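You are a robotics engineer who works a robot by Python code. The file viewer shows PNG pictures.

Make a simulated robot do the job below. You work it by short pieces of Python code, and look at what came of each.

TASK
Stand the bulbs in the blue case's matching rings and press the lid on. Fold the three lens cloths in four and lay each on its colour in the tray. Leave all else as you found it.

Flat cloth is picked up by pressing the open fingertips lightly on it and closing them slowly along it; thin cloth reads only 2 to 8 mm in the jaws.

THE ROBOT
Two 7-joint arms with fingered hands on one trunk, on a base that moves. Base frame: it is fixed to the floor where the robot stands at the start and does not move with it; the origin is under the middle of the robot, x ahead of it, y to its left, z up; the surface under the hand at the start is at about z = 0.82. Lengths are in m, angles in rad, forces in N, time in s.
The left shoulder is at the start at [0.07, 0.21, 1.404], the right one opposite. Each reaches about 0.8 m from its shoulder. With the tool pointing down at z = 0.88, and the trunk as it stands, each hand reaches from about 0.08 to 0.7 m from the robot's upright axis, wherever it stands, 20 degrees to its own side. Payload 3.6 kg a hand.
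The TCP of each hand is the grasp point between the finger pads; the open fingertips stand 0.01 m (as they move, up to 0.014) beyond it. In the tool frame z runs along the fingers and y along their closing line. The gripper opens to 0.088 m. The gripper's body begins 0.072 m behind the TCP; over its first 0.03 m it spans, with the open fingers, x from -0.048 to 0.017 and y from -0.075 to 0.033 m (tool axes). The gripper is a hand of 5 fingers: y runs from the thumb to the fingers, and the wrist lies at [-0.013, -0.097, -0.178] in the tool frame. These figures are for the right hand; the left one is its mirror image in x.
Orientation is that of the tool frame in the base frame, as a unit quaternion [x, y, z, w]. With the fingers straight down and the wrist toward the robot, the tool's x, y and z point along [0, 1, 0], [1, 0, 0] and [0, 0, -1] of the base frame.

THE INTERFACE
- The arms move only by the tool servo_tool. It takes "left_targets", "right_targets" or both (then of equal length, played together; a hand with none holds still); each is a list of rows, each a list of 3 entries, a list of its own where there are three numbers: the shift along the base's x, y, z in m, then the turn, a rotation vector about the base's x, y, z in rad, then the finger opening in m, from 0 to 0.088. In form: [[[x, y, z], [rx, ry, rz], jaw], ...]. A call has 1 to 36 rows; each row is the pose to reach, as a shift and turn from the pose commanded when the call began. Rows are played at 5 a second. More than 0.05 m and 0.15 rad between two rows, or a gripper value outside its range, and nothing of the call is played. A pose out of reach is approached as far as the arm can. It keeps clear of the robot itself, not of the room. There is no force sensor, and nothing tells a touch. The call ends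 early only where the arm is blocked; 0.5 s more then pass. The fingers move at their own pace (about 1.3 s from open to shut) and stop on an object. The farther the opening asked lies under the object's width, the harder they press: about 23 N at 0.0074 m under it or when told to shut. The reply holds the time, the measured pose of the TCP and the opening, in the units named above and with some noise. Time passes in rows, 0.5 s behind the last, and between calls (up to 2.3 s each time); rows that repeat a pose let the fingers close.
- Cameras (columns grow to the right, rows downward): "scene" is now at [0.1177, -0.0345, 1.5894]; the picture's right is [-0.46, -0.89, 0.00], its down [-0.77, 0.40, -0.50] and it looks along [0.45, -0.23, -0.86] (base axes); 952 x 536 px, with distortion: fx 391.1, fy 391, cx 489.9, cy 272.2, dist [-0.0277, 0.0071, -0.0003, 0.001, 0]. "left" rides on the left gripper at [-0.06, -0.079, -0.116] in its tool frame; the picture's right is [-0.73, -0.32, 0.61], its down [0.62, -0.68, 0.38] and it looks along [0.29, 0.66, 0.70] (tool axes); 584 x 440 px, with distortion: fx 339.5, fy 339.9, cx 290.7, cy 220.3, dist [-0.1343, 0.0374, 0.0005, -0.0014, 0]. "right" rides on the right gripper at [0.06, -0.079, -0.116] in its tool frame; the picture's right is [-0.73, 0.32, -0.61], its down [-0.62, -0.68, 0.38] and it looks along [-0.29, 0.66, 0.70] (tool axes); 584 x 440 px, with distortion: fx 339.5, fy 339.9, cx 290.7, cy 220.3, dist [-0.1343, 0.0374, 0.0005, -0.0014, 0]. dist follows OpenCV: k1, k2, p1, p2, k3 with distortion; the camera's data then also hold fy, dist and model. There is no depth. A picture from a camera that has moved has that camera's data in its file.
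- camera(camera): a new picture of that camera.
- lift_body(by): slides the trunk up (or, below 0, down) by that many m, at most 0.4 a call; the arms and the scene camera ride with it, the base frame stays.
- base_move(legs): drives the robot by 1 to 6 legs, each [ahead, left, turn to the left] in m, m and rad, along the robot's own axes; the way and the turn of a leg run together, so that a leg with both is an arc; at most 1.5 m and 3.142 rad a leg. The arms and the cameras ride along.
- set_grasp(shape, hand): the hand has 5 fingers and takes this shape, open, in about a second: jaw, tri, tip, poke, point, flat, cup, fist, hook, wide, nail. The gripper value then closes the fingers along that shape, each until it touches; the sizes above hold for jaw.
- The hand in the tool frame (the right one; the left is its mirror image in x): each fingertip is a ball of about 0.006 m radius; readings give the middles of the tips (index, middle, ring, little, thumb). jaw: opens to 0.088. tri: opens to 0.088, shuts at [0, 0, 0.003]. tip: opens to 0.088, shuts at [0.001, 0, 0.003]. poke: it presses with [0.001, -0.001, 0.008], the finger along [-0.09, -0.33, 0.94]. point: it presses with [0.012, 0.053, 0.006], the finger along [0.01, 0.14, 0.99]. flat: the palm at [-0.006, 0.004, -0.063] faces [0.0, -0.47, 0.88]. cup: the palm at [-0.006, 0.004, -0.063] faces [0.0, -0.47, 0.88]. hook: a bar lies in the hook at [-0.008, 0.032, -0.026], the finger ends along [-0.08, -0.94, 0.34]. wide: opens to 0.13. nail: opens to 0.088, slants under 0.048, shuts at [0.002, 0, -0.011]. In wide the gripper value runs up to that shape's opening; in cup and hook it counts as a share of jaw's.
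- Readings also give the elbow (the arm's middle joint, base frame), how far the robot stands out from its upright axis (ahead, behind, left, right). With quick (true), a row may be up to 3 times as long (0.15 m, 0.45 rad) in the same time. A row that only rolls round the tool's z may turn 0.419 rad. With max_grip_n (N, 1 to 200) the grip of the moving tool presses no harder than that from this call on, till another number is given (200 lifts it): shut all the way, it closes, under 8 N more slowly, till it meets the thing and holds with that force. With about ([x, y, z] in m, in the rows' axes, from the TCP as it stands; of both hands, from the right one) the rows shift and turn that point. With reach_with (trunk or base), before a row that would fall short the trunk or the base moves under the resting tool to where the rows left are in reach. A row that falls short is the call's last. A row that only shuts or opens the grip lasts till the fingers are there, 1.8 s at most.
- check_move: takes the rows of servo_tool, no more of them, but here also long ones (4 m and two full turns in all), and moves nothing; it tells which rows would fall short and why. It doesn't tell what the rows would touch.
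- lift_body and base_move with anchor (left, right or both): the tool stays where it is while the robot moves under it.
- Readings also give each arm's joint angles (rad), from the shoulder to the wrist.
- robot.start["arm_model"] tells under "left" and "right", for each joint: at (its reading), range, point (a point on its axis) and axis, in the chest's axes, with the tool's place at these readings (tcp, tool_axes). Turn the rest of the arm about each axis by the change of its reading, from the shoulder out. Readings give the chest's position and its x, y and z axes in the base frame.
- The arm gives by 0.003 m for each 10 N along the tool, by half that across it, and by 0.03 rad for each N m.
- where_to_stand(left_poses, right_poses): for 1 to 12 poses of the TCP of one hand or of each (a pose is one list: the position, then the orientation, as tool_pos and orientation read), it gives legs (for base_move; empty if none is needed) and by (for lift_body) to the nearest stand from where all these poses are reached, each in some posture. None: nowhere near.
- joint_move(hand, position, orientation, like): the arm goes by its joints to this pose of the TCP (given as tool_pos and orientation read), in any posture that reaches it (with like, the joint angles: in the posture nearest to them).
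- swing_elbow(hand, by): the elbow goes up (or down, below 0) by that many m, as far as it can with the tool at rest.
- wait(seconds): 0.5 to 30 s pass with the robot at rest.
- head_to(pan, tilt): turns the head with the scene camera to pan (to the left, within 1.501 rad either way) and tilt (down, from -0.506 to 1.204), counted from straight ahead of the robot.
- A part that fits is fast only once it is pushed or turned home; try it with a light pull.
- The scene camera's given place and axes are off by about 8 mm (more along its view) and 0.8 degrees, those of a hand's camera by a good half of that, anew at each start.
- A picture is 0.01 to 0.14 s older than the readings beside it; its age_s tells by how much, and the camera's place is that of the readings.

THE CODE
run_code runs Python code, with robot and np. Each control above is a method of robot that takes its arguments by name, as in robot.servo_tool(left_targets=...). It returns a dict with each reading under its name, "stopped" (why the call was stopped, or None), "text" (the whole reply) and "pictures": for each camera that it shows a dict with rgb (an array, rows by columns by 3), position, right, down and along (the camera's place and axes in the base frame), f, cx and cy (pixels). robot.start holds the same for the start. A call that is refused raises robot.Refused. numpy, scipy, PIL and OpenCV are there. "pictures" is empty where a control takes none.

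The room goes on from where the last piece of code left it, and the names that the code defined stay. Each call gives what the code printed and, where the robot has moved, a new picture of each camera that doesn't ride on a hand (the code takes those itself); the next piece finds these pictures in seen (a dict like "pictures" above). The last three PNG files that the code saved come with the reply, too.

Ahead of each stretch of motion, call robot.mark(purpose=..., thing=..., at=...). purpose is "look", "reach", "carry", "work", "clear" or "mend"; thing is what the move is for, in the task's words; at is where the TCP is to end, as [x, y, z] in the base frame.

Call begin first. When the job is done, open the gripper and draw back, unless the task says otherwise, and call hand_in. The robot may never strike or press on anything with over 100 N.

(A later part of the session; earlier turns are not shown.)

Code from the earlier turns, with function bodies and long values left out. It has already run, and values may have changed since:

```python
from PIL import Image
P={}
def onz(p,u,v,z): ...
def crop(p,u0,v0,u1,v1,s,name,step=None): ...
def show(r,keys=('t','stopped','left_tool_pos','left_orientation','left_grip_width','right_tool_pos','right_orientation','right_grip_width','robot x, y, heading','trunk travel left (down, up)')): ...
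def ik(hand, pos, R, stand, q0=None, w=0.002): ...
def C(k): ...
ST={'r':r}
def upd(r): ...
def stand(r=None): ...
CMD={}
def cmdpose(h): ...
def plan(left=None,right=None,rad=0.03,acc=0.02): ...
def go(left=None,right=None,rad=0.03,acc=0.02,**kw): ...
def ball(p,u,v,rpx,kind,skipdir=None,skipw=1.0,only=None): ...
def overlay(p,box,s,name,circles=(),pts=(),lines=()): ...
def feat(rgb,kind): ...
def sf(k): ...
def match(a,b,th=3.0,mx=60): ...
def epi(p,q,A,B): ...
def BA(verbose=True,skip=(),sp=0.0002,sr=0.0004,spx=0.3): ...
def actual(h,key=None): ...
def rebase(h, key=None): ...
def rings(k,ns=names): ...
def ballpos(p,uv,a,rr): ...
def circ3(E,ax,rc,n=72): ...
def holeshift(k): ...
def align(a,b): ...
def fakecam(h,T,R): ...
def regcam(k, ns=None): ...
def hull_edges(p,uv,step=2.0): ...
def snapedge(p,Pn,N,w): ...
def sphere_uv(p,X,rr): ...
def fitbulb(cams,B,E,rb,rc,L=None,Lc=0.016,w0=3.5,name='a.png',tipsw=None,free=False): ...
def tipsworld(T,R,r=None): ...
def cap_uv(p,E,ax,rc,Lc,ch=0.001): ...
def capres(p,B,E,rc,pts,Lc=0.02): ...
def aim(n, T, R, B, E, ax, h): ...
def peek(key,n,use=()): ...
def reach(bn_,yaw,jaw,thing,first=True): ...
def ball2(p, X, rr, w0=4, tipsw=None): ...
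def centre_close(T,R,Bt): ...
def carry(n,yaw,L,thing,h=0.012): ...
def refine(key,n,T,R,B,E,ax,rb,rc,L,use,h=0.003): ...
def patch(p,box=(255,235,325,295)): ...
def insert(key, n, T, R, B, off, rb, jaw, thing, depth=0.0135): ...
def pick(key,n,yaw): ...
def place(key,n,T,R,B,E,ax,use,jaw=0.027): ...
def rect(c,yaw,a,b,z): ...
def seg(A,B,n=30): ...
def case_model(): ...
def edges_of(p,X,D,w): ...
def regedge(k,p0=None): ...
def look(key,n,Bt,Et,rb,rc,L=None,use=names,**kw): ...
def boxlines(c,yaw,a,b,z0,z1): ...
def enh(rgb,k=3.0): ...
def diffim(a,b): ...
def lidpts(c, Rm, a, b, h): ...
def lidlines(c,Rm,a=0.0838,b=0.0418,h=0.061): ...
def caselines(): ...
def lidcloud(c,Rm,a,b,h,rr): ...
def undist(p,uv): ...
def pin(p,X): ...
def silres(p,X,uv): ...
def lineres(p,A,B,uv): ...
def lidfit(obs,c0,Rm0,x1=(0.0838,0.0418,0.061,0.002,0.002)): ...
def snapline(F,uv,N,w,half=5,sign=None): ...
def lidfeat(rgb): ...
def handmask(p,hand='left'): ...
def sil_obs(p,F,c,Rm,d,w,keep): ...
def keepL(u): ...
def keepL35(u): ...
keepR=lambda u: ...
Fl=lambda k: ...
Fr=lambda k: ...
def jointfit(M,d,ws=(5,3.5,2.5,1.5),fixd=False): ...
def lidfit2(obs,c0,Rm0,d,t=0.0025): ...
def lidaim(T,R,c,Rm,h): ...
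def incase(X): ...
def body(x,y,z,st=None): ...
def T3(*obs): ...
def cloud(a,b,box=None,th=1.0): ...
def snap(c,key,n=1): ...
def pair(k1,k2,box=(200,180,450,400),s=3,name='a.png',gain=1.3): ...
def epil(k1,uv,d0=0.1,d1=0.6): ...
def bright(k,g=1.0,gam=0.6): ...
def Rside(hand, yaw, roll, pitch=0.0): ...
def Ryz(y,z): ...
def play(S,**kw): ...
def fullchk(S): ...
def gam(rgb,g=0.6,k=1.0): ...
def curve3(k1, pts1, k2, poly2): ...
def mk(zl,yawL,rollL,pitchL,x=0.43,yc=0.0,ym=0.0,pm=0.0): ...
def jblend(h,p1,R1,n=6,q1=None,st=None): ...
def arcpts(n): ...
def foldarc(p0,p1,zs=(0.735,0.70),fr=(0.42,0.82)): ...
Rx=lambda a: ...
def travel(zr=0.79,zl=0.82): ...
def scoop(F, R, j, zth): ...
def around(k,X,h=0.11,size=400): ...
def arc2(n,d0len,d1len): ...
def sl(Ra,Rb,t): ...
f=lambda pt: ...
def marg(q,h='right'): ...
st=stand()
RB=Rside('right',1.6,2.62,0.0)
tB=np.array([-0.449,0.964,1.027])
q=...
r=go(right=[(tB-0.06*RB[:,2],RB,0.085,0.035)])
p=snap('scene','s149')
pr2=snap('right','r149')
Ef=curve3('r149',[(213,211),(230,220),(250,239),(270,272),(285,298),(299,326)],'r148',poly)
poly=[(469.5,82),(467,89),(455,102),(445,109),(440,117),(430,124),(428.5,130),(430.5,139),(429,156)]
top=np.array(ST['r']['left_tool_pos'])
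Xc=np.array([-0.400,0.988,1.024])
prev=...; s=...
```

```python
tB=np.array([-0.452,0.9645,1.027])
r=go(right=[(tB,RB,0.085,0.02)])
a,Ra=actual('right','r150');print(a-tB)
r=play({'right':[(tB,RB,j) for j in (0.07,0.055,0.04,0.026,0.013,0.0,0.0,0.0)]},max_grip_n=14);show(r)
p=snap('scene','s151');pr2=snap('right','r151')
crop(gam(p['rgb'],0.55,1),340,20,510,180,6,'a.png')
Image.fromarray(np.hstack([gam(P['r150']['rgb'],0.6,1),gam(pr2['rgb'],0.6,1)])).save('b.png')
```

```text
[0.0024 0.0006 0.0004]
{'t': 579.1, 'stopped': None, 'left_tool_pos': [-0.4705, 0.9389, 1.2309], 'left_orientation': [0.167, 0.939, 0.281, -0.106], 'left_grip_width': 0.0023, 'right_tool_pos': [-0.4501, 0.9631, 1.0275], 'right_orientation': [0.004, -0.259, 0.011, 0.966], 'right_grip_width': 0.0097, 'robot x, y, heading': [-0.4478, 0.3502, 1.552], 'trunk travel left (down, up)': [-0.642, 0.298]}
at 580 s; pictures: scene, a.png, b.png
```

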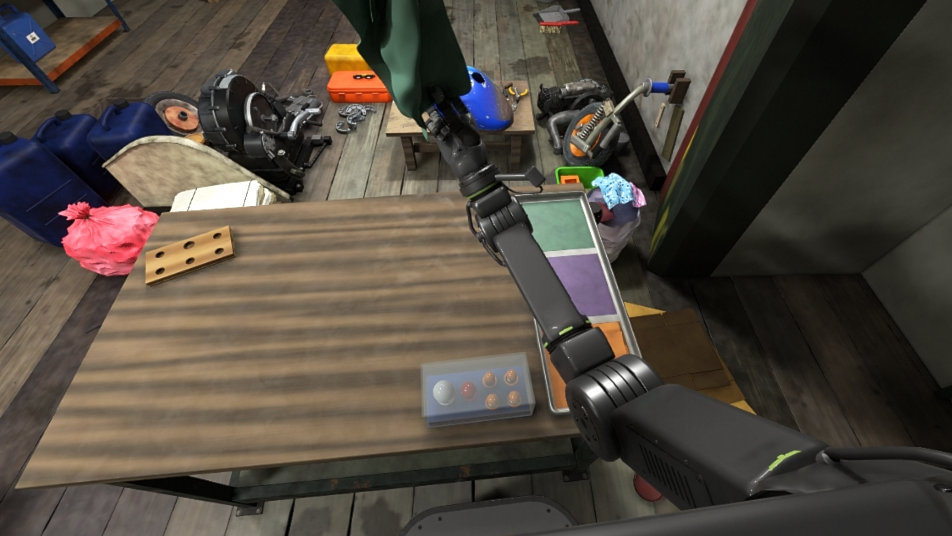

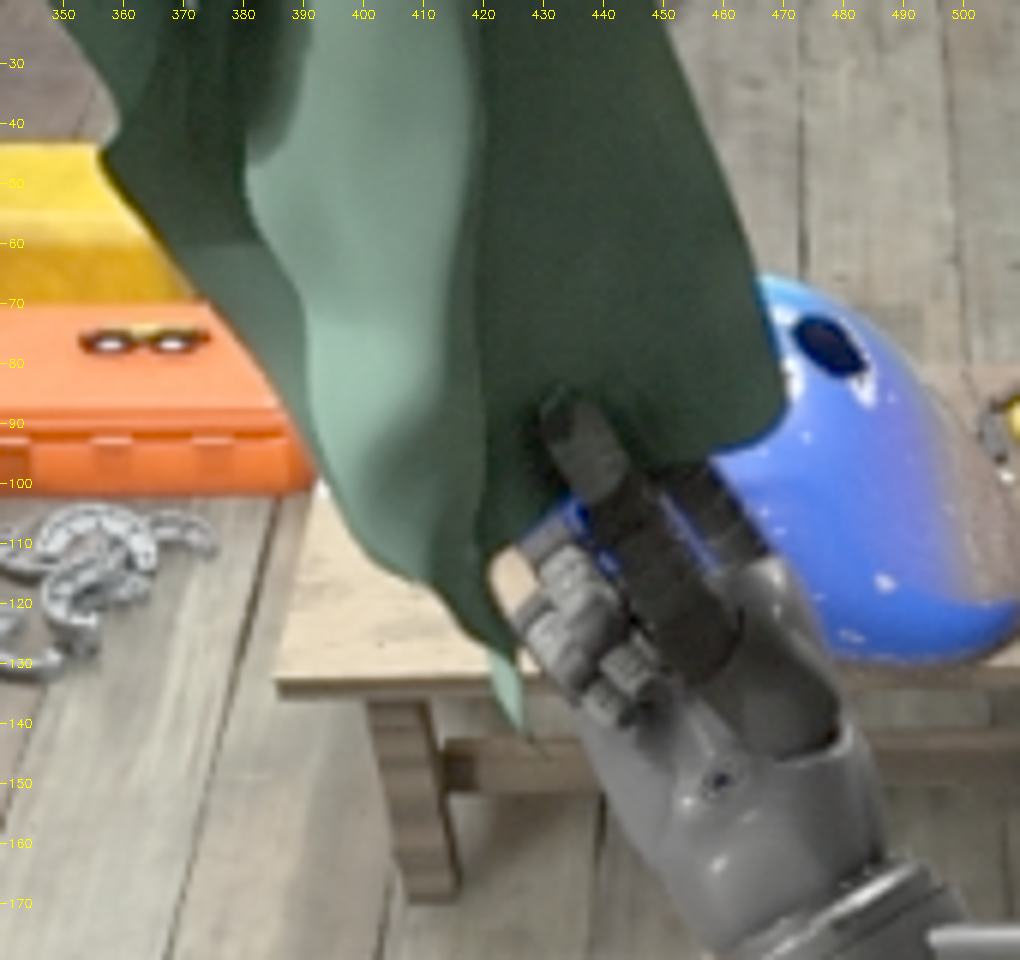

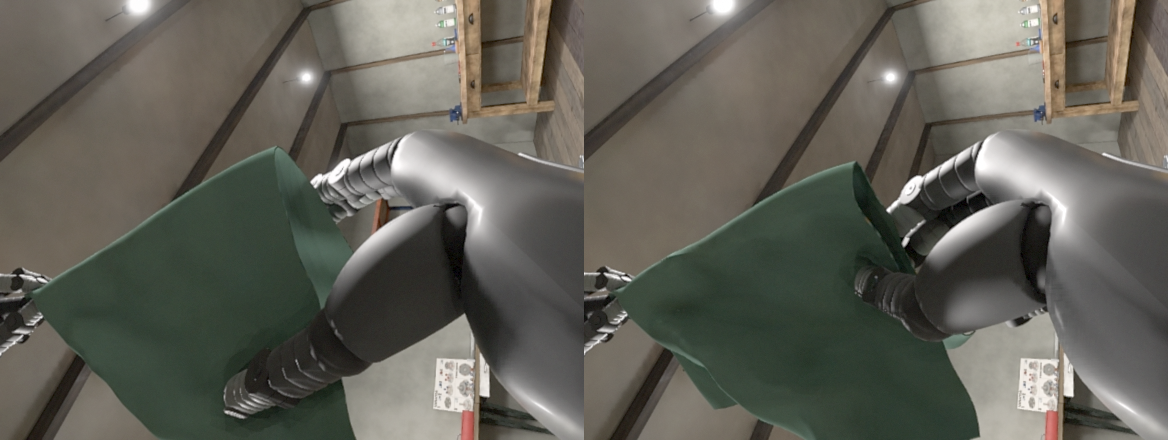

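```python
pr0=cmdpose('right')[0];pl0,RL0=cmdpose('left')
pr1=np.array([-0.27,0.99,1.03]);n=6;Wl=[];Wr=[]
d0=pl0-pr0;th0=np.arctan2(-d0[0],-d0[2]);print(th0,np.linalg.norm(d0))
for i in range(1,n+1):
    t=i/n;th=th0+(0.85-th0)*t;prr=pr0+(pr1-pr0)*t
    d=np.array([-np.sin(th),d0[1]/0.2*(1-t)-0.05*t,-np.cos(th)]);d*=(0.2-0.008*min(1,3*t))/np.linalg.norm(d)
    Wr.append((prr,Rside('right',1.6,2.62+(0.43-2.62)*t,0.25*t),0.0,0.035))
    Wl.append((prr+d,Rside('left',1.3+0.1*t,-0.3+1.1*t,0.55-0.3*t),0.0,0.035))
S=plan(left=Wl,right=Wr);print(len(S['left']))
qs={h:np.array(ST['r'][h+'_joint angles']) for h in S}
for i in range(len(S['left'])):
    out=[]
    for h in ('left','right'):
        qs[h],e,el=ik(h,S[h][i][0],S[h][i][1],stand(),qs[h]);out+=[np.round(S[h][i][0],3),round(e,4),np.round(qs[h],1),np.round(el,2)]
    cl=S['left'][i][0]+S['left'][i][1]@[-0.06,-0.079,-0.116];cr=S['right'][i][0]+S['right'][i][1]@[0.06,-0.079,-0.116]
    if i%3==0 or i==len(S['left'])-1: print(*out,round(np.linalg.norm(S['left'][i][0]-S['right'][i][0]),3),round(np.linalg.norm(cl-cr),3))
```

```text
3.053153997742617 0.2052638545872118
24
[-0.474  0.941  1.227] 0.0 [ 2.3  0.5 -1.8  1.7  1.1 -1.1  1. ] [-0.77  0.64  1.3 ] [-0.449  0.965  1.027] 0.0 [ 0.5 -0.2 -0.1  1.2  2.5 -0.7 -0.1] [-0.31  0.58  0.86] 0.203 0.335
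[-0.502  0.946  1.205] 0.0 [ 2.2  0.6 -1.8  1.8  1.1 -1.1  1.1] [-0.8   0.64  1.27] [-0.425  0.968  1.027] 0.0 [ 0.5 -0.  -0.2  1.4  2.2 -0.6  0.2] [-0.25  0.58  0.85] 0.195 0.322
[-0.523  0.952  1.172] 0.0 [ 2.1  0.7 -1.7  1.8  1.1 -1.   1.1] [-0.83  0.65  1.24] [-0.401  0.972  1.028] 0.0 [ 0.5  0.2 -0.3  1.5  1.9 -0.6  0.5] [-0.19  0.59  0.86] 0.19 0.31
[-0.535  0.957  1.13 ] 0.0 [ 2.   0.8 -1.6  1.8  1.1 -1.   1.2] [-0.84  0.65  1.2 ] [-0.377  0.975  1.028] 0.0 [ 0.6  0.4 -0.4  1.6  1.6 -0.6  0.8] [-0.13  0.6   0.89] 0.189 0.297
[-0.534  0.963  1.081] 0.0 [ 1.8  0.8 -1.5  1.8  1.  -0.9  1.2] [-0.86  0.66  1.16] [-0.353  0.978  1.029] 0.0 [ 0.8  0.6 -0.6  1.6  1.5 -0.6  1. ] [-0.07  0.61  0.94] 0.189 0.283
[-0.518  0.968  1.027] 0.0 [ 1.5  0.8 -1.4  1.8  0.9 -0.8  1.3] [-0.85  0.66  1.1 ] [-0.328  0.982  1.029] 0.0 [ 1.1  0.8 -0.9  1.7  1.4 -0.6  1.1] [-0.03  0.62  1.01] 0.19 0.265
[-0.485  0.973  0.972] 0.0 [ 1.3  0.7 -1.3  1.8  0.8 -0.8  1.4] [-0.83  0.67  1.05] [-0.304  0.985  1.029] 0.0 [ 1.3  0.9 -1.2  1.7  1.3 -0.7  1.1] [-0.01  0.62  1.06] 0.19 0.245
[-0.436  0.978  0.923] 0.0 [ 1.1  0.5 -1.1  1.6  0.7 -0.7  1.3] [-0.79  0.67  0.98] [-0.28   0.989  1.03 ] 0.0 [ 1.5  0.9 -1.4  1.7  1.2 -0.8  1.1] [-0.01  0.63  1.1 ] 0.189 0.223
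[-0.414  0.98   0.903] 0.0 [ 1.   0.5 -1.1  1.6  0.7 -0.7  1.3] [-0.77  0.67  0.96] [-0.27  0.99  1.03] 0.0 [ 1.6  0.9 -1.4  1.7  1.1 -0.9  1.1] [-0.01  0.63  1.12] 0.192 0.216
at 580 s; pictures: none, as the robot has not moved
```

```python
robot.mark(purpose='carry',thing='green lens cloth',at=pr1.tolist())
r=play(S);show(r)
pL,RLc=cmdpose('left');pR,RRc=cmdpose('right')
RHang=Rside('right',1.57,-0.15,0.25)
r=play({'left':[(pL,RLc,0.018),(pL+[-0.003,0,0],RLc,0.036)]})
r=go(left=[(pL+[-0.04,-0.005,0.0],RLc,0.045,0.025),(np.array([-0.55,0.96,0.79]),Rside('left',0.95,0.25,0.2),0.04,0.04)],right=[(pR+[0.01,0.005,-0.003],sl(RRc,RHang,0.25),0.0,0.025),(np.array([-0.235,1.07,0.96]),RHang,0.0,0.03)]);show(r)
p=snap('scene','s152');pr2=snap('right','r152');pl_=snap('left','l152')
Image.fromarray(np.hstack([gam(pl_['rgb'],0.7,1),gam(pr2['rgb'],0.7,1)])).save('b.png')
Image.fromarray(gam(around('s152',[-0.235,1.07,0.85],0.17,900),0.7,1)).save('a.png')
```

```text
{'t': 585.7, 'stopped': None, 'left_tool_pos': [-0.4131, 0.979, 0.9051], 'left_orientation': [0.031, 0.914, 0.077, 0.396], 'left_grip_width': 0.0023, 'right_tool_pos': [-0.2674, 0.9895, 1.0306], 'right_orientation': [0.014, 0.97, 0.116, -0.213], 'right_grip_width': 0.0047, 'robot x, y, heading': [-0.4478, 0.3502, 1.552], 'trunk travel left (down, up)': [-0.642, 0.298]}
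{'t': 591.0, 'stopped': None, 'left_tool_pos': [-0.5485, 0.9587, 0.792], 'left_orientation': [0.29, 0.944, 0.054, 0.149], 'left_grip_width': 0.0409, 'right_tool_pos': [-0.2336, 1.069, 0.9611], 'right_orientation': [-0.01, 0.99, 0.122, 0.076], 'right_grip_width': 0.004, 'robot x, y, heading': [-0.4478, 0.3502, 1.552], 'trunk travel left (down, up)': [-0.642, 0.298]}
at 591 s; pictures: scene, b.png, a.png
```

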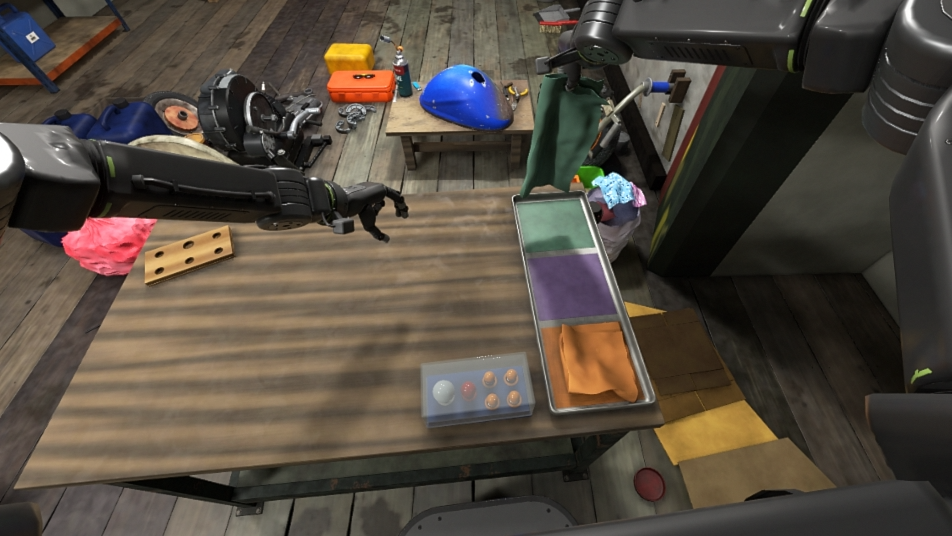

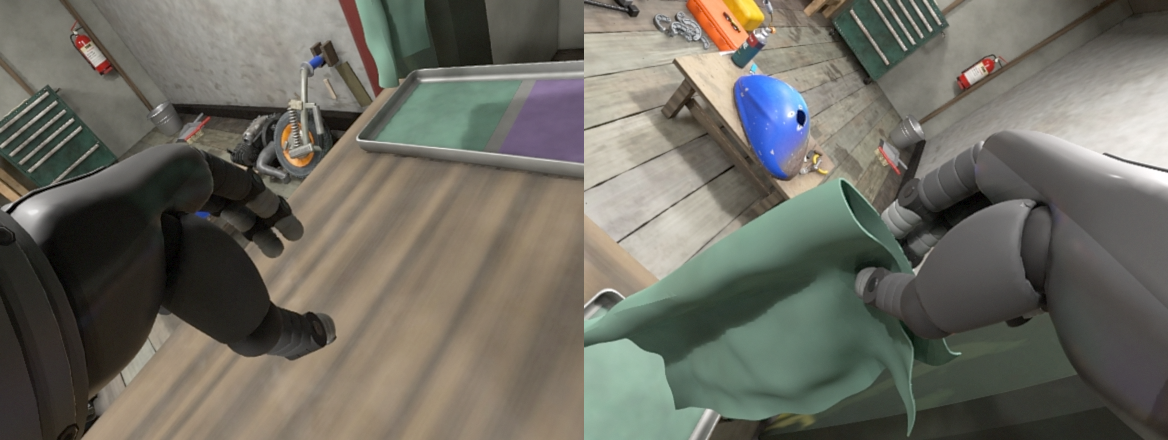

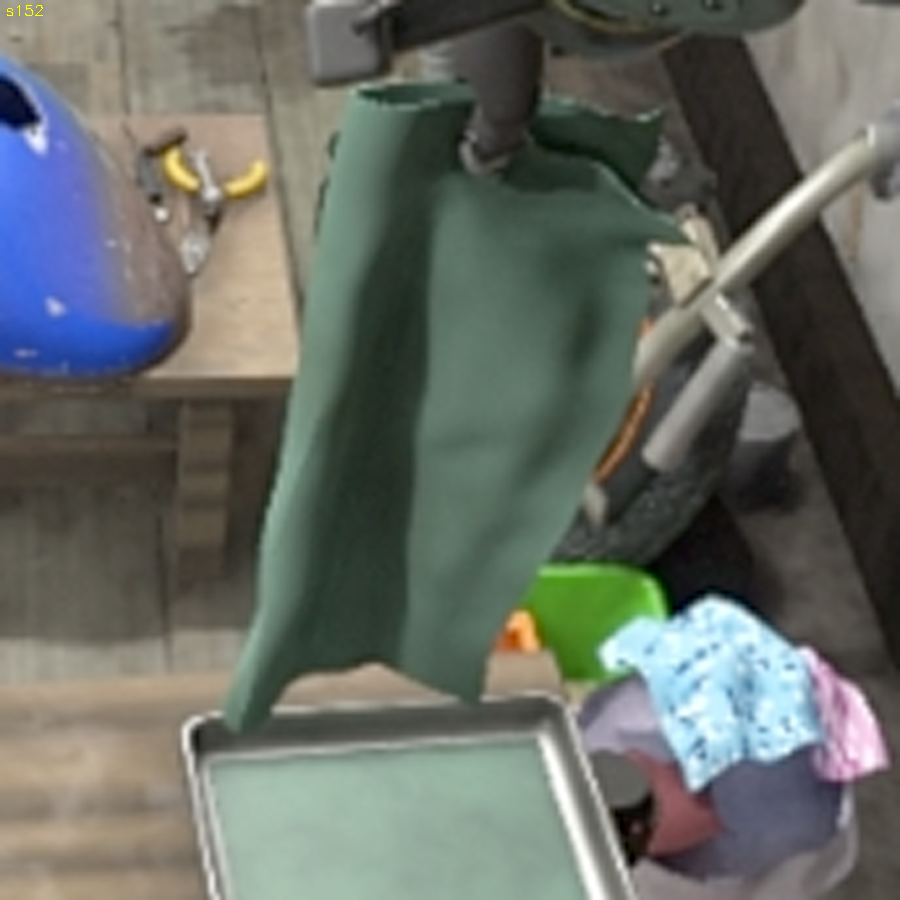

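```python
crop(gam(P['l152']['rgb'],0.6,1),320,0,480,110,7,'a.png')
crop(gam(P['s152']['rgb'],0.55,1),505,60,625,210,7,'b.png')
crop(gam(P['r152']['rgb'],0.6,1),0,160,400,440,3,'c.png')
```

```text
at 591 s; pictures: a.png, b.png, c.png
```

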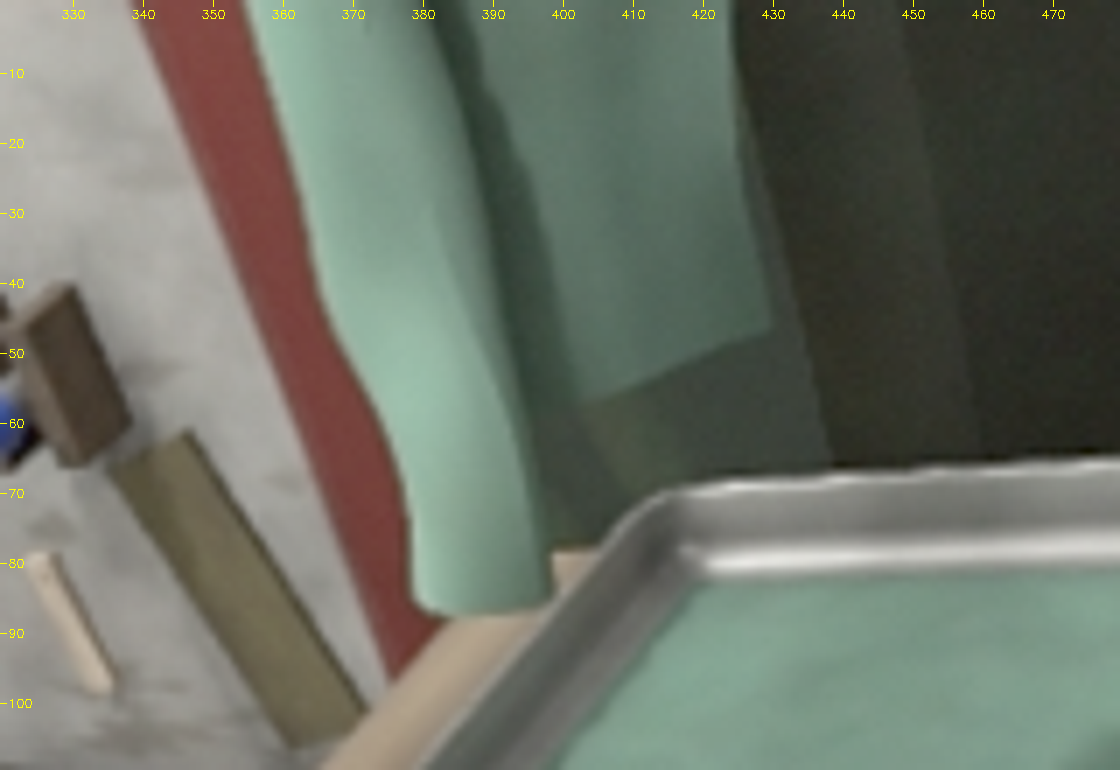

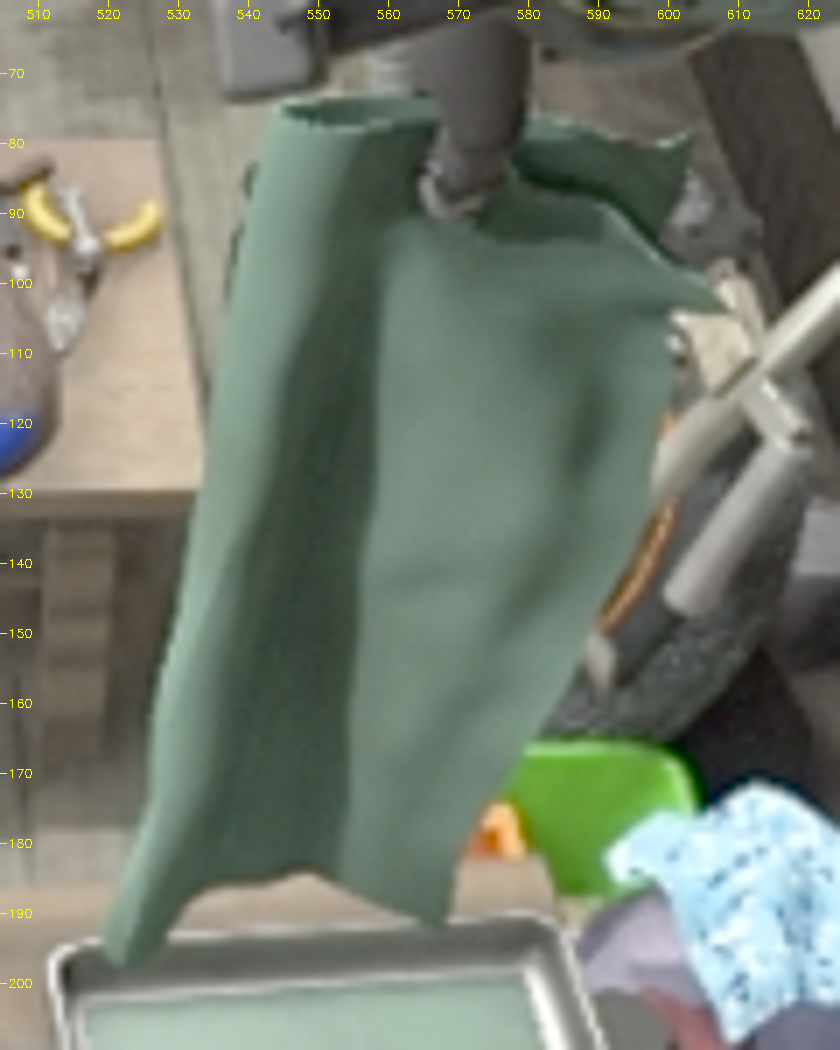

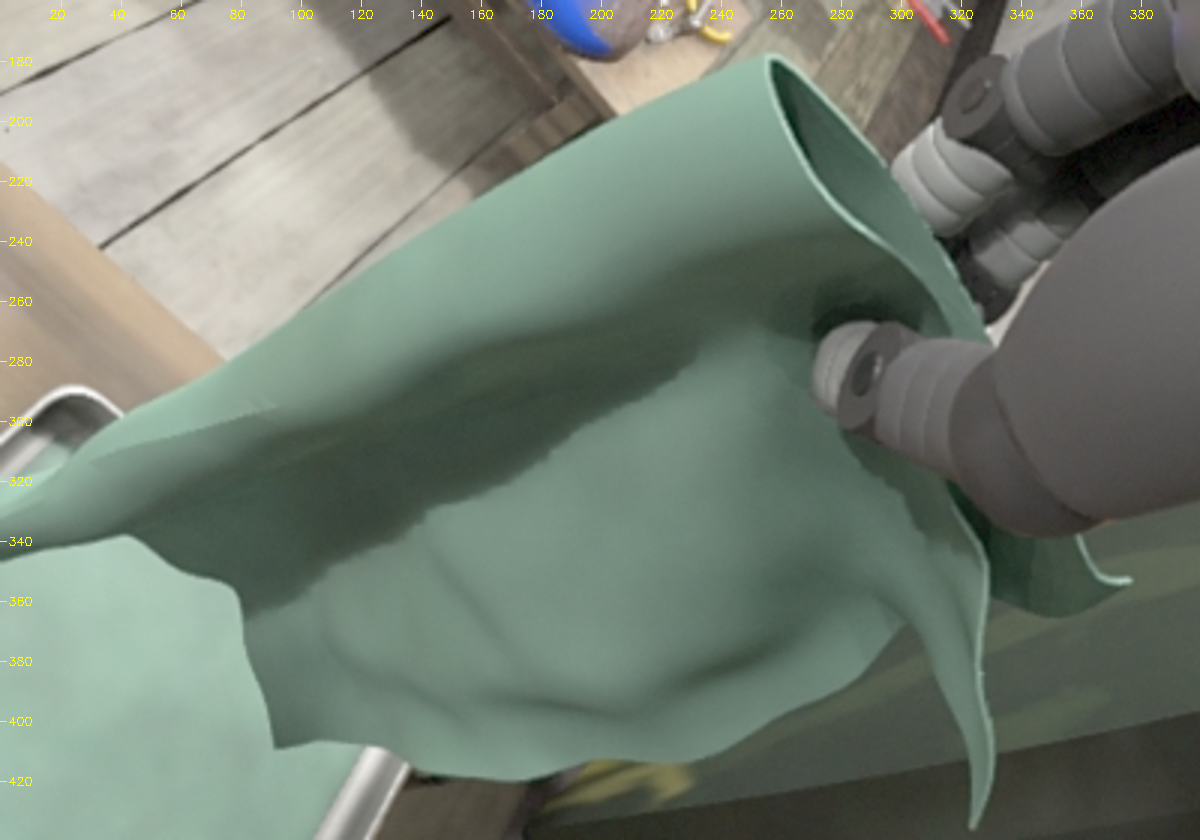

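```python
print('bottom corner',T3(('s152',568,192),('l152',430,46),('r152',91,409)))
print('bottom tube',T3(('s152',521,197),('l152',390,87)))
print('bottom mid',T3(('s152',548,184.5),('r152',78,357)))
print('top tube',T3(('s152',544.5,75),('r152',256,179)))
print('top near corner',T3(('s152',609,104),('r152',324,436)))
print('top far corner',T3(('s152',603,78.5),('r152',377,353)))
print(ST['r']['right_tool_pos'])
for uv in [(512,196),(583,191.5),(517,202.5),(579,198.5)]: print(onz(C('s152'),*uv,0.666 if uv[1]<197 else 0.649))
```

```text
bottom corner (array([-0.2013,  1.0607,  0.7306]), np.float64(1.4))
bottom tube (array([-0.3007,  1.0603,  0.7344]), np.float64(2.1))
bottom mid (array([-0.2367,  1.0866,  0.7341]), np.float64(0.9))
top tube (array([-0.2909,  1.0213,  1.0072]), np.float64(5.0))
top near corner (array([-0.1753,  1.033 ,  0.9436]), np.float64(4.1))
top far corner (array([-0.1815,  1.0638,  0.9718]), np.float64(0.0))
[-0.2336, 1.069, 0.9611]
[-0.3042  1.1324  0.666 ]
[-0.1376  1.126   0.666 ]
[-0.2925  1.127   0.649 ]
[-0.1452  1.1214  0.649 ]
at 591 s; pictures: none, as the robot has not moved
```

```python
st=stand();st4=(st[0],st[1],st[2],st[3]-0.08)
q=np.array(ST['r']['right_joint angles'])
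RH2=Rside('right',1.57,-0.2,0.4)
print(ik('right',[-0.205,1.185,0.962],RH2,st,q))
W=[(np.array([-0.207,1.15,0.866]),Rside('right',1.57,-0.2,0.33),0.0,0.02),(np.array([-0.21,1.10,0.842]),Rside('right',1.57,-0.15,0.3),0.0,0.022),(np.array([-0.213,1.04,0.808]),Rside('right',1.57,-0.1,0.3),0.0,0.022),(np.array([-0.217,0.985,0.776]),Rside('right',1.57,-0.08,0.3),0.0,0.022)]
for w in W+[(np.array([-0.228,1.09,0.672]),Rside('right',1.57,-0.08,0.35))]:
    q,e,el=ik('right',w[0],w[1],st4,q);print(round(e,4),marg(q),np.round(q,2),np.round(el,2))
robot.mark(purpose='carry',thing='green lens cloth',at=[-0.217,0.985,0.776])
r=go(right=[(np.array([-0.205,1.18,0.962]),RH2,0.0,0.025)])
r=upd(robot.lift_body(by=-0.08));CMD.clear();show(r)
p=snap('scene','s153');pl_=snap('left','l153')
r=go(right=W);show(r)
p=snap('scene','s154');pr2=snap('right','r154');pl_=snap('left','l154')
Image.fromarray(np.hstack([gam(P['l153']['rgb'],0.7,1),gam(pl_['rgb'],0.7,1),gam(pr2['rgb'],0.7,1)])).save('b.png')
Image.fromarray(gam(around('s154',[-0.22,1.05,0.69],0.13,900),0.7,1)).save('a.png')
```

```text
(array([ 1.4871,  0.0982, -1.0552,  0.1993,  0.7626, -0.5355,  0.1094]), np.float64(0.00782176564921163), array([-0.2268,  0.725 ,  1.0946]))
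0.0 0.63 [ 1.42  0.31 -1.22  0.67  0.72 -0.77  0.4 ] [-0.16  0.71  0.99]
0.0 0.55 [ 1.4   0.55 -1.39  1.1   0.71 -0.87  0.71] [-0.1   0.69  0.98]
0.0 0.5 [ 1.33  0.73 -1.44  1.46  0.6  -0.91  0.96] [-0.05  0.65  0.97]
0.0 0.45 [ 1.23  0.85 -1.45  1.71  0.46 -0.97  1.13] [-0.02  0.62  0.95]
0.0 0.78 [ 0.95  0.38 -1.03  0.89  0.26 -0.58  0.76] [-0.14  0.66  0.87]
Traceback (most recent call last):
  File "code247", line 9, in <module>
    r=go(right=[(np.array([-0.205,1.18,0.962]),RH2,0.0,0.025)])
  File "code16", line 58, in go
    def go(left=None,right=None,rad=0.03,acc=0.02,**kw): return play(plan(left,right,rad,acc),**kw)
                                                                ~~~~^^^^^^^^^^^^^^^^^^^^^^^^^^^^^^^
  File "code88", line 11, in play
    raise RuntimeError('STOPPED %s %s'%(r['stopped'],short))
RuntimeError: STOPPED None ['right hand out of reach, approached as far as the arm can: row 6 (row 6: the arm is stretched; short by 0.006 m and 0.0 rad)']
at 593 s; pictures: scene
```

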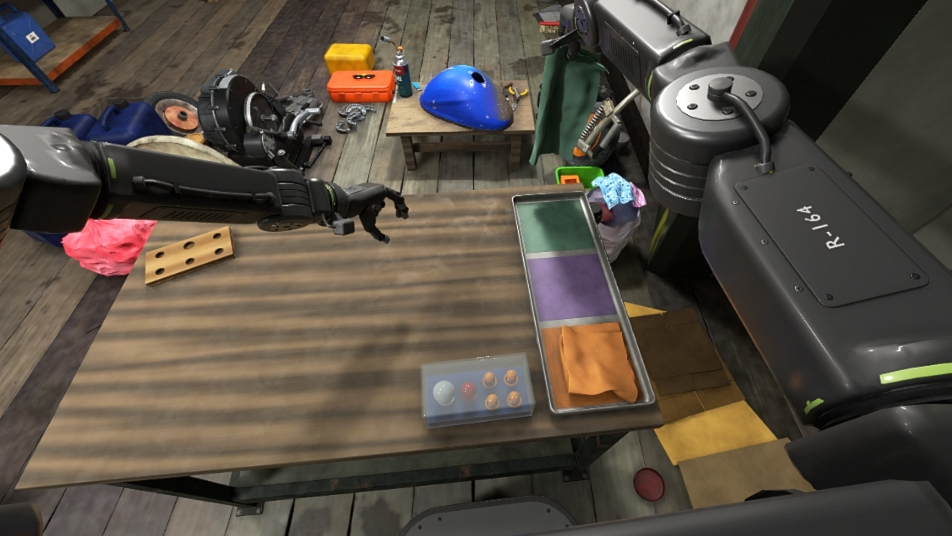

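```python
r=upd(robot.lift_body(by=-0.08));CMD.clear();show(r)
p=snap('scene','s153');pl_=snap('left','l153')
r=go(right=W);show(r)
p=snap('scene','s154');pr2=snap('right','r154');pl_=snap('left','l154')
Image.fromarray(np.hstack([gam(P['l153']['rgb'],0.7,1),gam(pl_['rgb'],0.7,1),gam(pr2['rgb'],0.7,1)])).save('b.png')
Image.fromarray(gam(around('s154',[-0.22,1.05,0.69],0.13,900),0.7,1)).save('a.png')
```

```text
{'t': 597.3, 'stopped': None, 'left_tool_pos': [-0.55, 0.9593, 0.7123], 'left_orientation': [0.29, 0.944, 0.054, 0.149], 'left_grip_width': 0.0409, 'right_tool_pos': [-0.2037, 1.1752, 0.8839], 'right_orientation': [-0.017, 0.976, 0.193, 0.098], 'right_grip_width': 0.004, 'robot x, y, heading': [-0.4478, 0.3502, 1.552], 'trunk travel left (down, up)': [-0.562, 0.378]}
{'t': 600.4, 'stopped': None, 'left_tool_pos': [-0.5496, 0.9594, 0.7123], 'left_orientation': [0.288, 0.945, 0.053, 0.149], 'left_grip_width': 0.0409, 'right_tool_pos': [-0.2193, 0.9828, 0.7745], 'right_orientation': [-0.01, 0.987, 0.153, 0.041], 'right_grip_width': 0.004, 'robot x, y, heading': [-0.4478, 0.3502, 1.552], 'trunk travel left (down, up)': [-0.562, 0.378]}
at 601 s; pictures: scene, b.png, a.png
```

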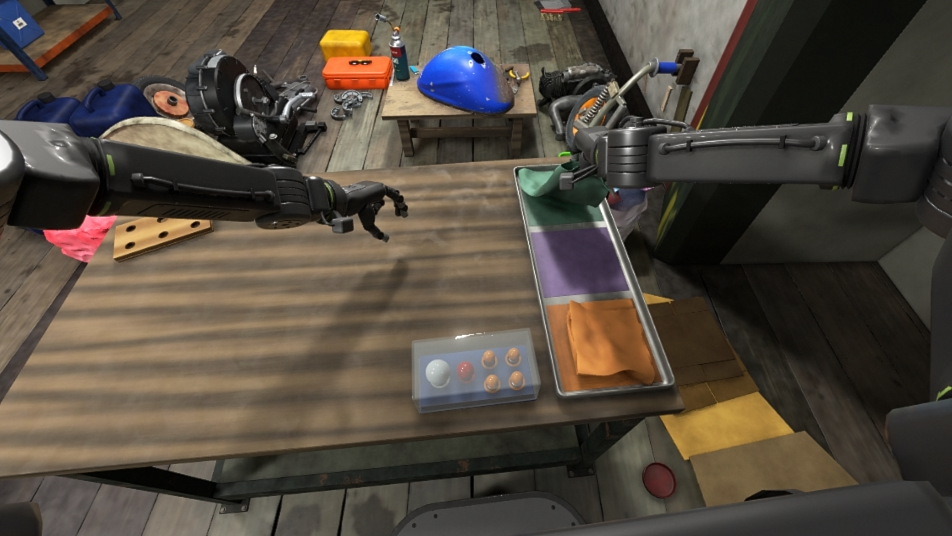

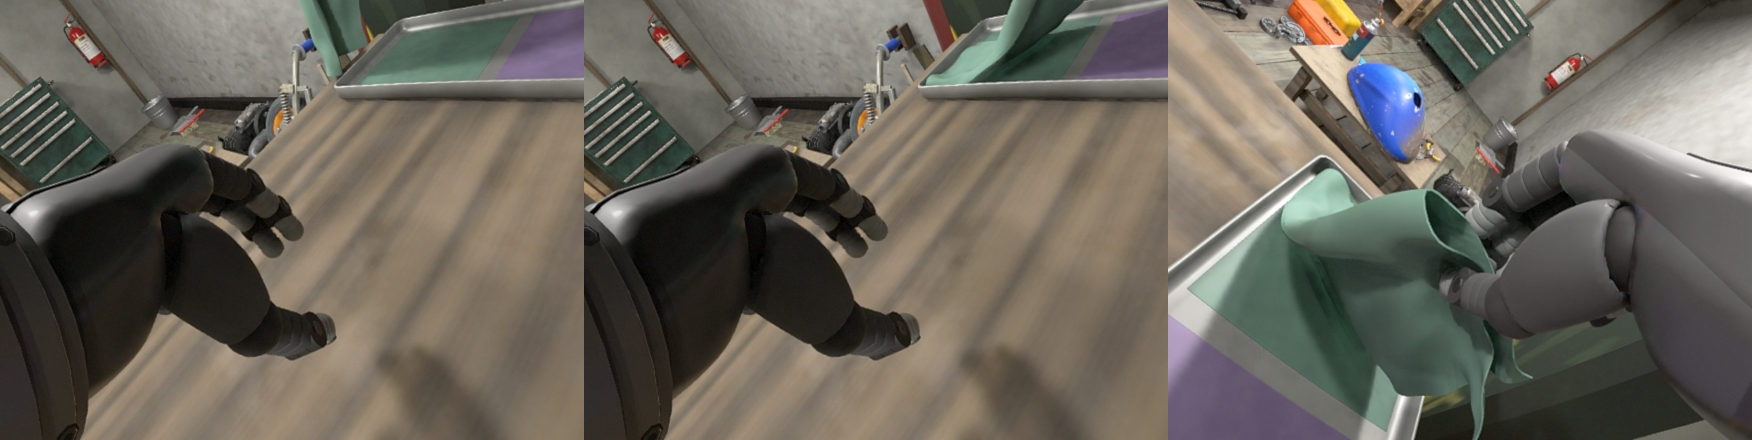

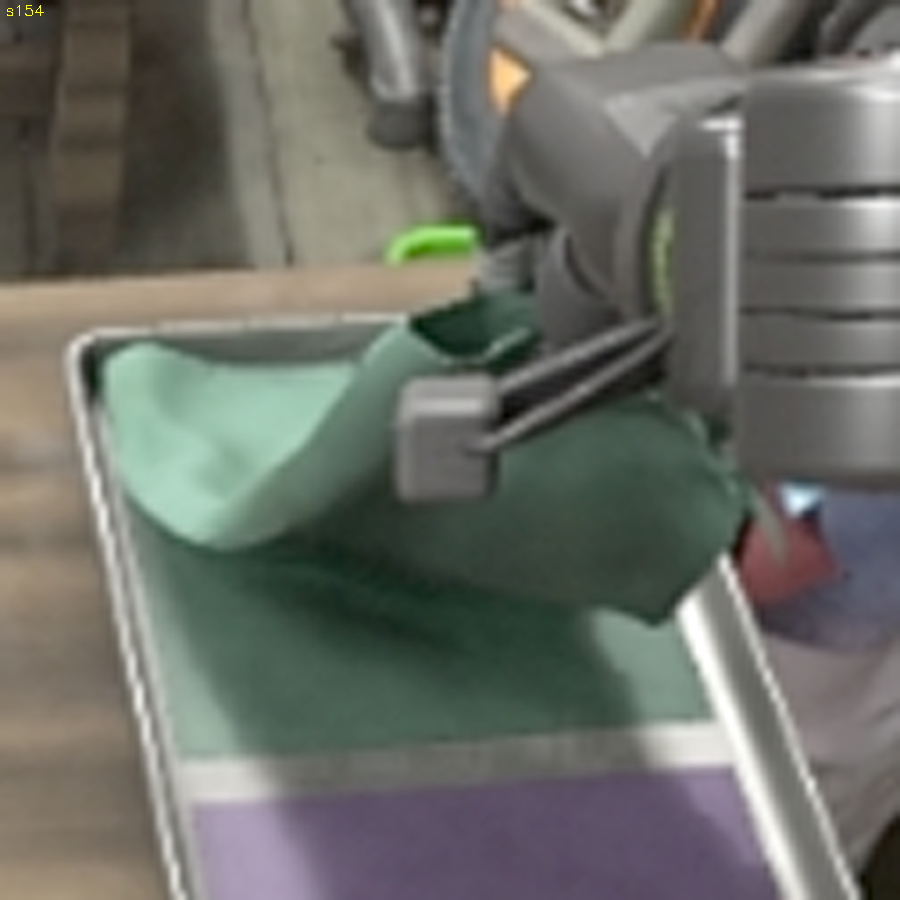

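```python
crop(gam(P['l154']['rgb'],0.6,1),325,0,505,105,7,'a.png')
crop(gam(P['r154']['rgb'],0.6,1),90,145,390,440,3,'c.png')
```

```text
at 601 s; pictures: a.png, c.png
```

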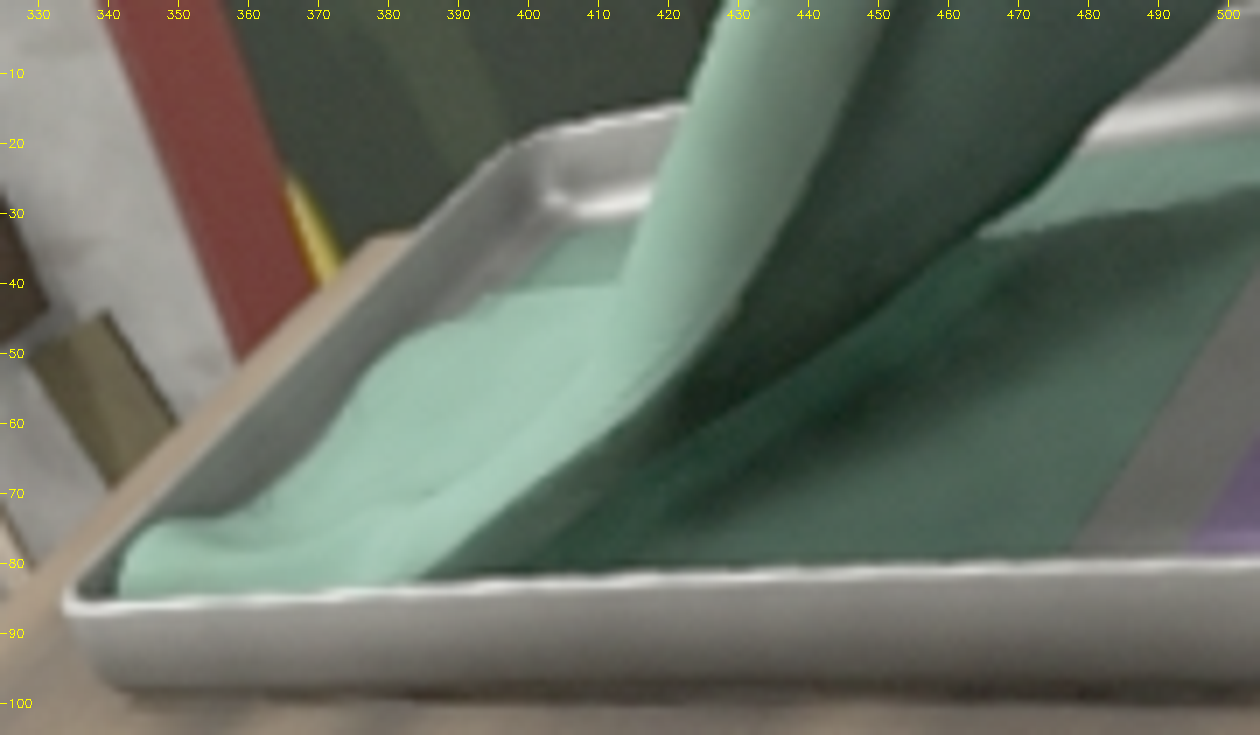

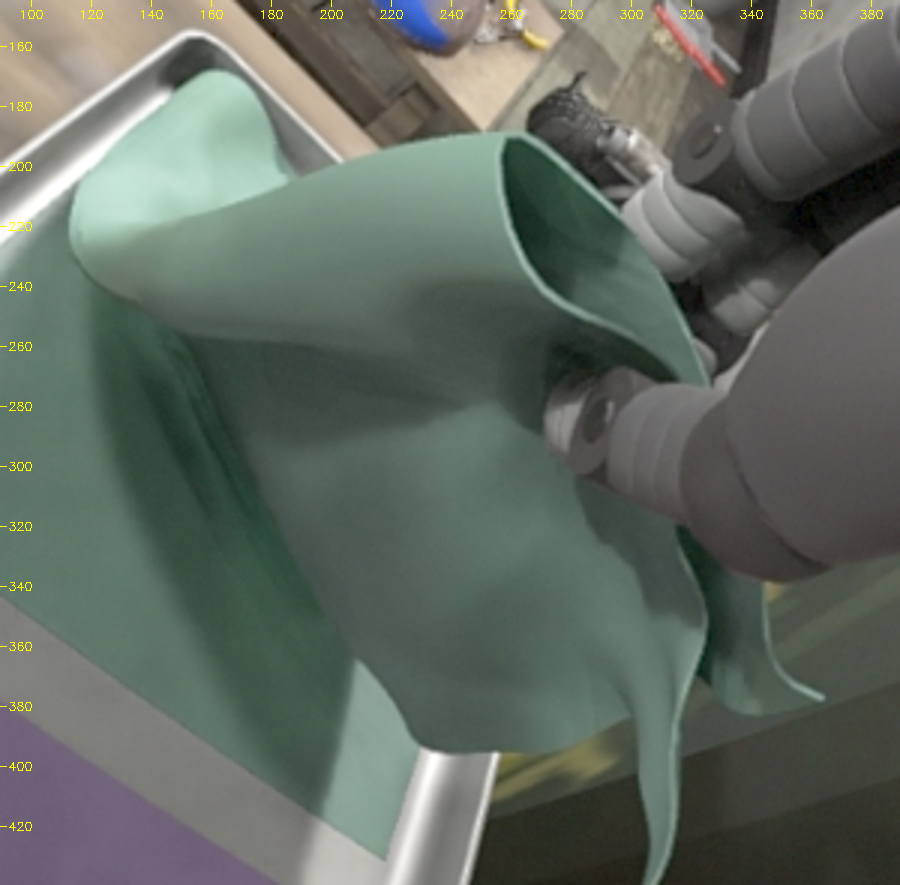

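```python
for uv,z in [((394,42),0.655),((345,76),0.665),((380,50),0.657)]: print(onz(C('l154'),*uv,z))
W=[(np.array([-0.224,0.972,0.745]),Rside('right',1.57,-0.05,0.3),0.0,0.018),(np.array([-0.229,1.005,0.716]),Rside('right',1.57,-0.03,0.25),0.0,0.018),(np.array([-0.234,1.05,0.697]),Rside('right',1.57,0.0,0.18),0.0,0.016)]
robot.mark(purpose='work',thing='green lens cloth',at=[-0.237,1.093,0.677])
r=go(right=W);show(r)
p=snap('scene','s155');pr2=snap('right','r155');pl_=snap('left','l155')
Image.fromarray(gam(pr2['rgb'],0.7,1)).save('b.png')
crop(gam(pl_['rgb'],0.6,1),325,0,505,105,7,'c.png')
Image.fromarray(gam(around('s155',[-0.22,1.05,0.69],0.13,900),0.7,1)).save('a.png')
```

```text
[-0.1879  1.1158  0.655 ]
[-0.2851  1.1299  0.665 ]
[-0.2104  1.1245  0.657 ]
{'t': 602.9, 'stopped': None, 'left_tool_pos': [-0.5497, 0.9594, 0.7124], 'left_orientation': [0.289, 0.944, 0.053, 0.149], 'left_grip_width': 0.0409, 'right_tool_pos': [-0.2356, 1.047, 0.6959], 'right_orientation': [-0.002, 0.996, 0.09, 0.0], 'right_grip_width': 0.004, 'robot x, y, heading': [-0.4478, 0.3502, 1.552], 'trunk travel left (down, up)': [-0.562, 0.378]}
at 603 s; pictures: scene, b.png, c.png, a.png
```

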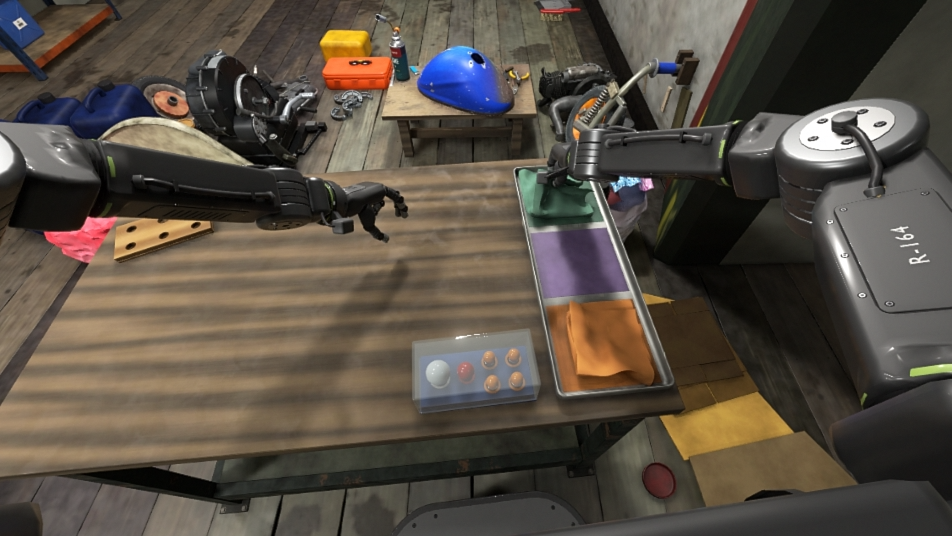

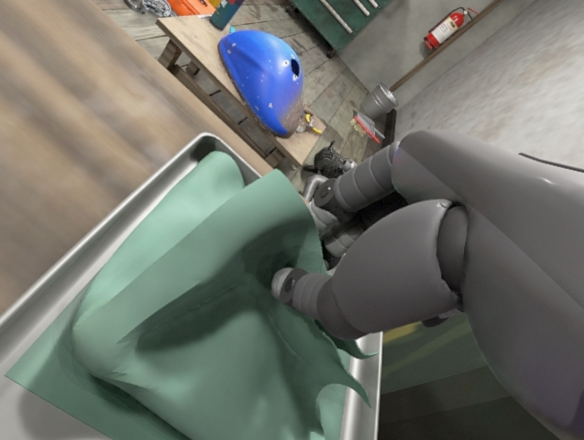

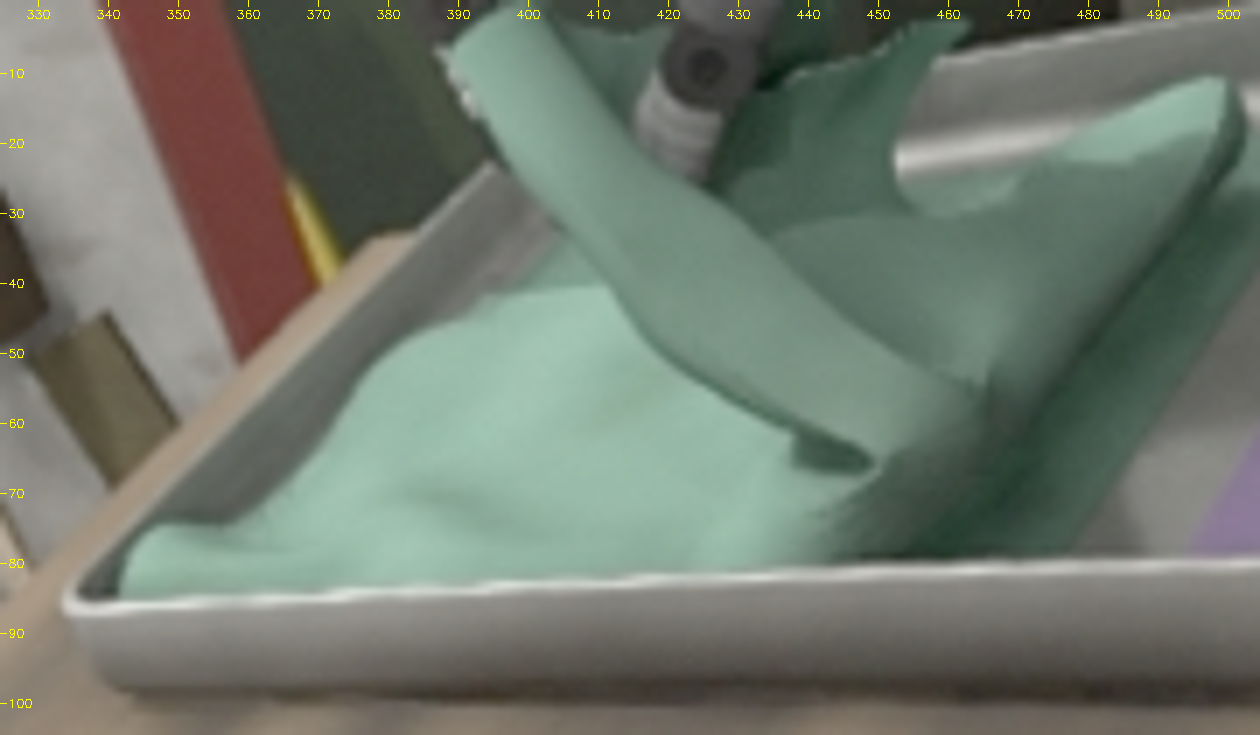

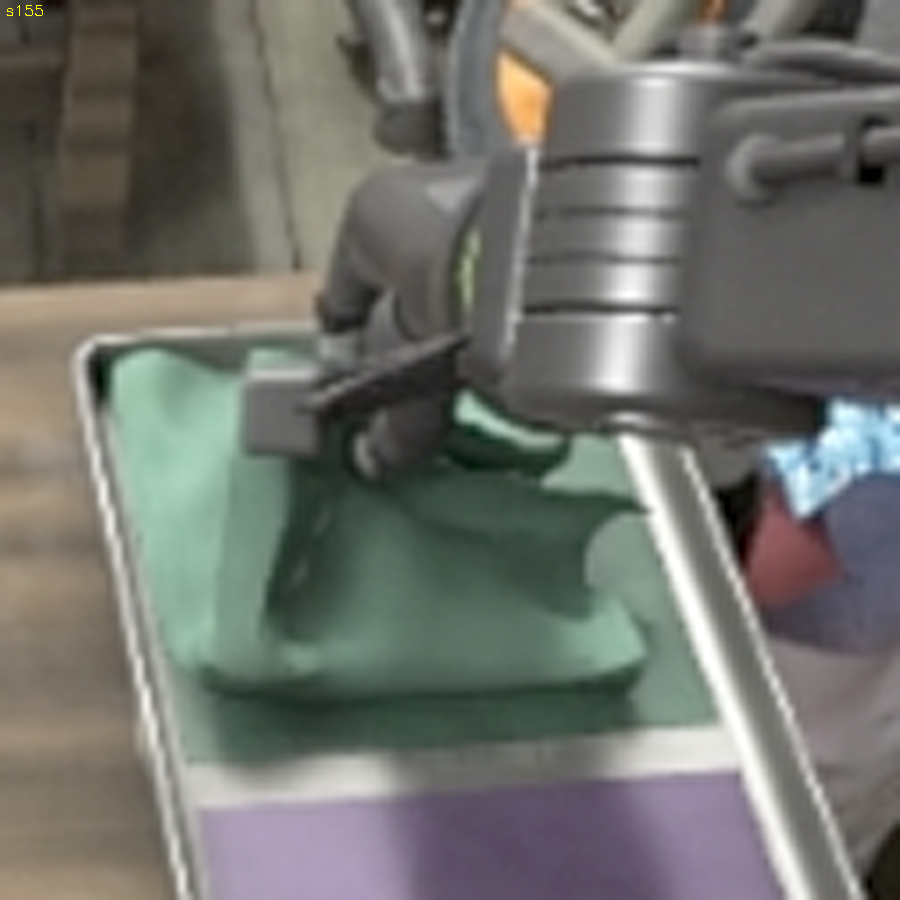

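```python
RF=Rside('right',1.82,-0.08,0.12);tF=np.array([-0.243,1.097,0.678])
print(ik('right',tF,RF,stand(),np.array(ST['r']['right_joint angles'])))
r=go(right=[(np.array([-0.241,1.082,0.688]),Rside('right',1.75,-0.05,0.14),0.0,0.012),(tF,RF,0.0,0.01)]);show(r)
p=snap('scene','s156');pr2=snap('right','r156');pl_=snap('left','l156')
Image.fromarray(gam(pr2['rgb'],0.7,1)).save('b.png')
crop(gam(pl_['rgb'],0.6,1),325,0,505,105,7,'c.png')
Image.fromarray(gam(around('s156',[-0.22,1.05,0.69],0.13,900),0.7,1)).save('a.png')
```

```text
(array([ 1.1481,  0.2234, -1.0768,  0.4718,  1.0267, -0.6062, -0.0932]), np.float64(3.783388964955713e-05), array([-0.189 ,  0.7002,  0.9144]))
{'t': 606.0, 'stopped': None, 'left_tool_pos': [-0.5498, 0.9595, 0.7123], 'left_orientation': [0.289, 0.944, 0.053, 0.149], 'left_grip_width': 0.0409, 'right_tool_pos': [-0.2452, 1.096, 0.6783], 'right_orientation': [-0.13, 0.989, 0.065, 0.033], 'right_grip_width': 0.004, 'robot x, y, heading': [-0.4478, 0.3502, 1.552], 'trunk travel left (down, up)': [-0.562, 0.378]}
at 606 s; pictures: scene, b.png, c.png, a.png
```

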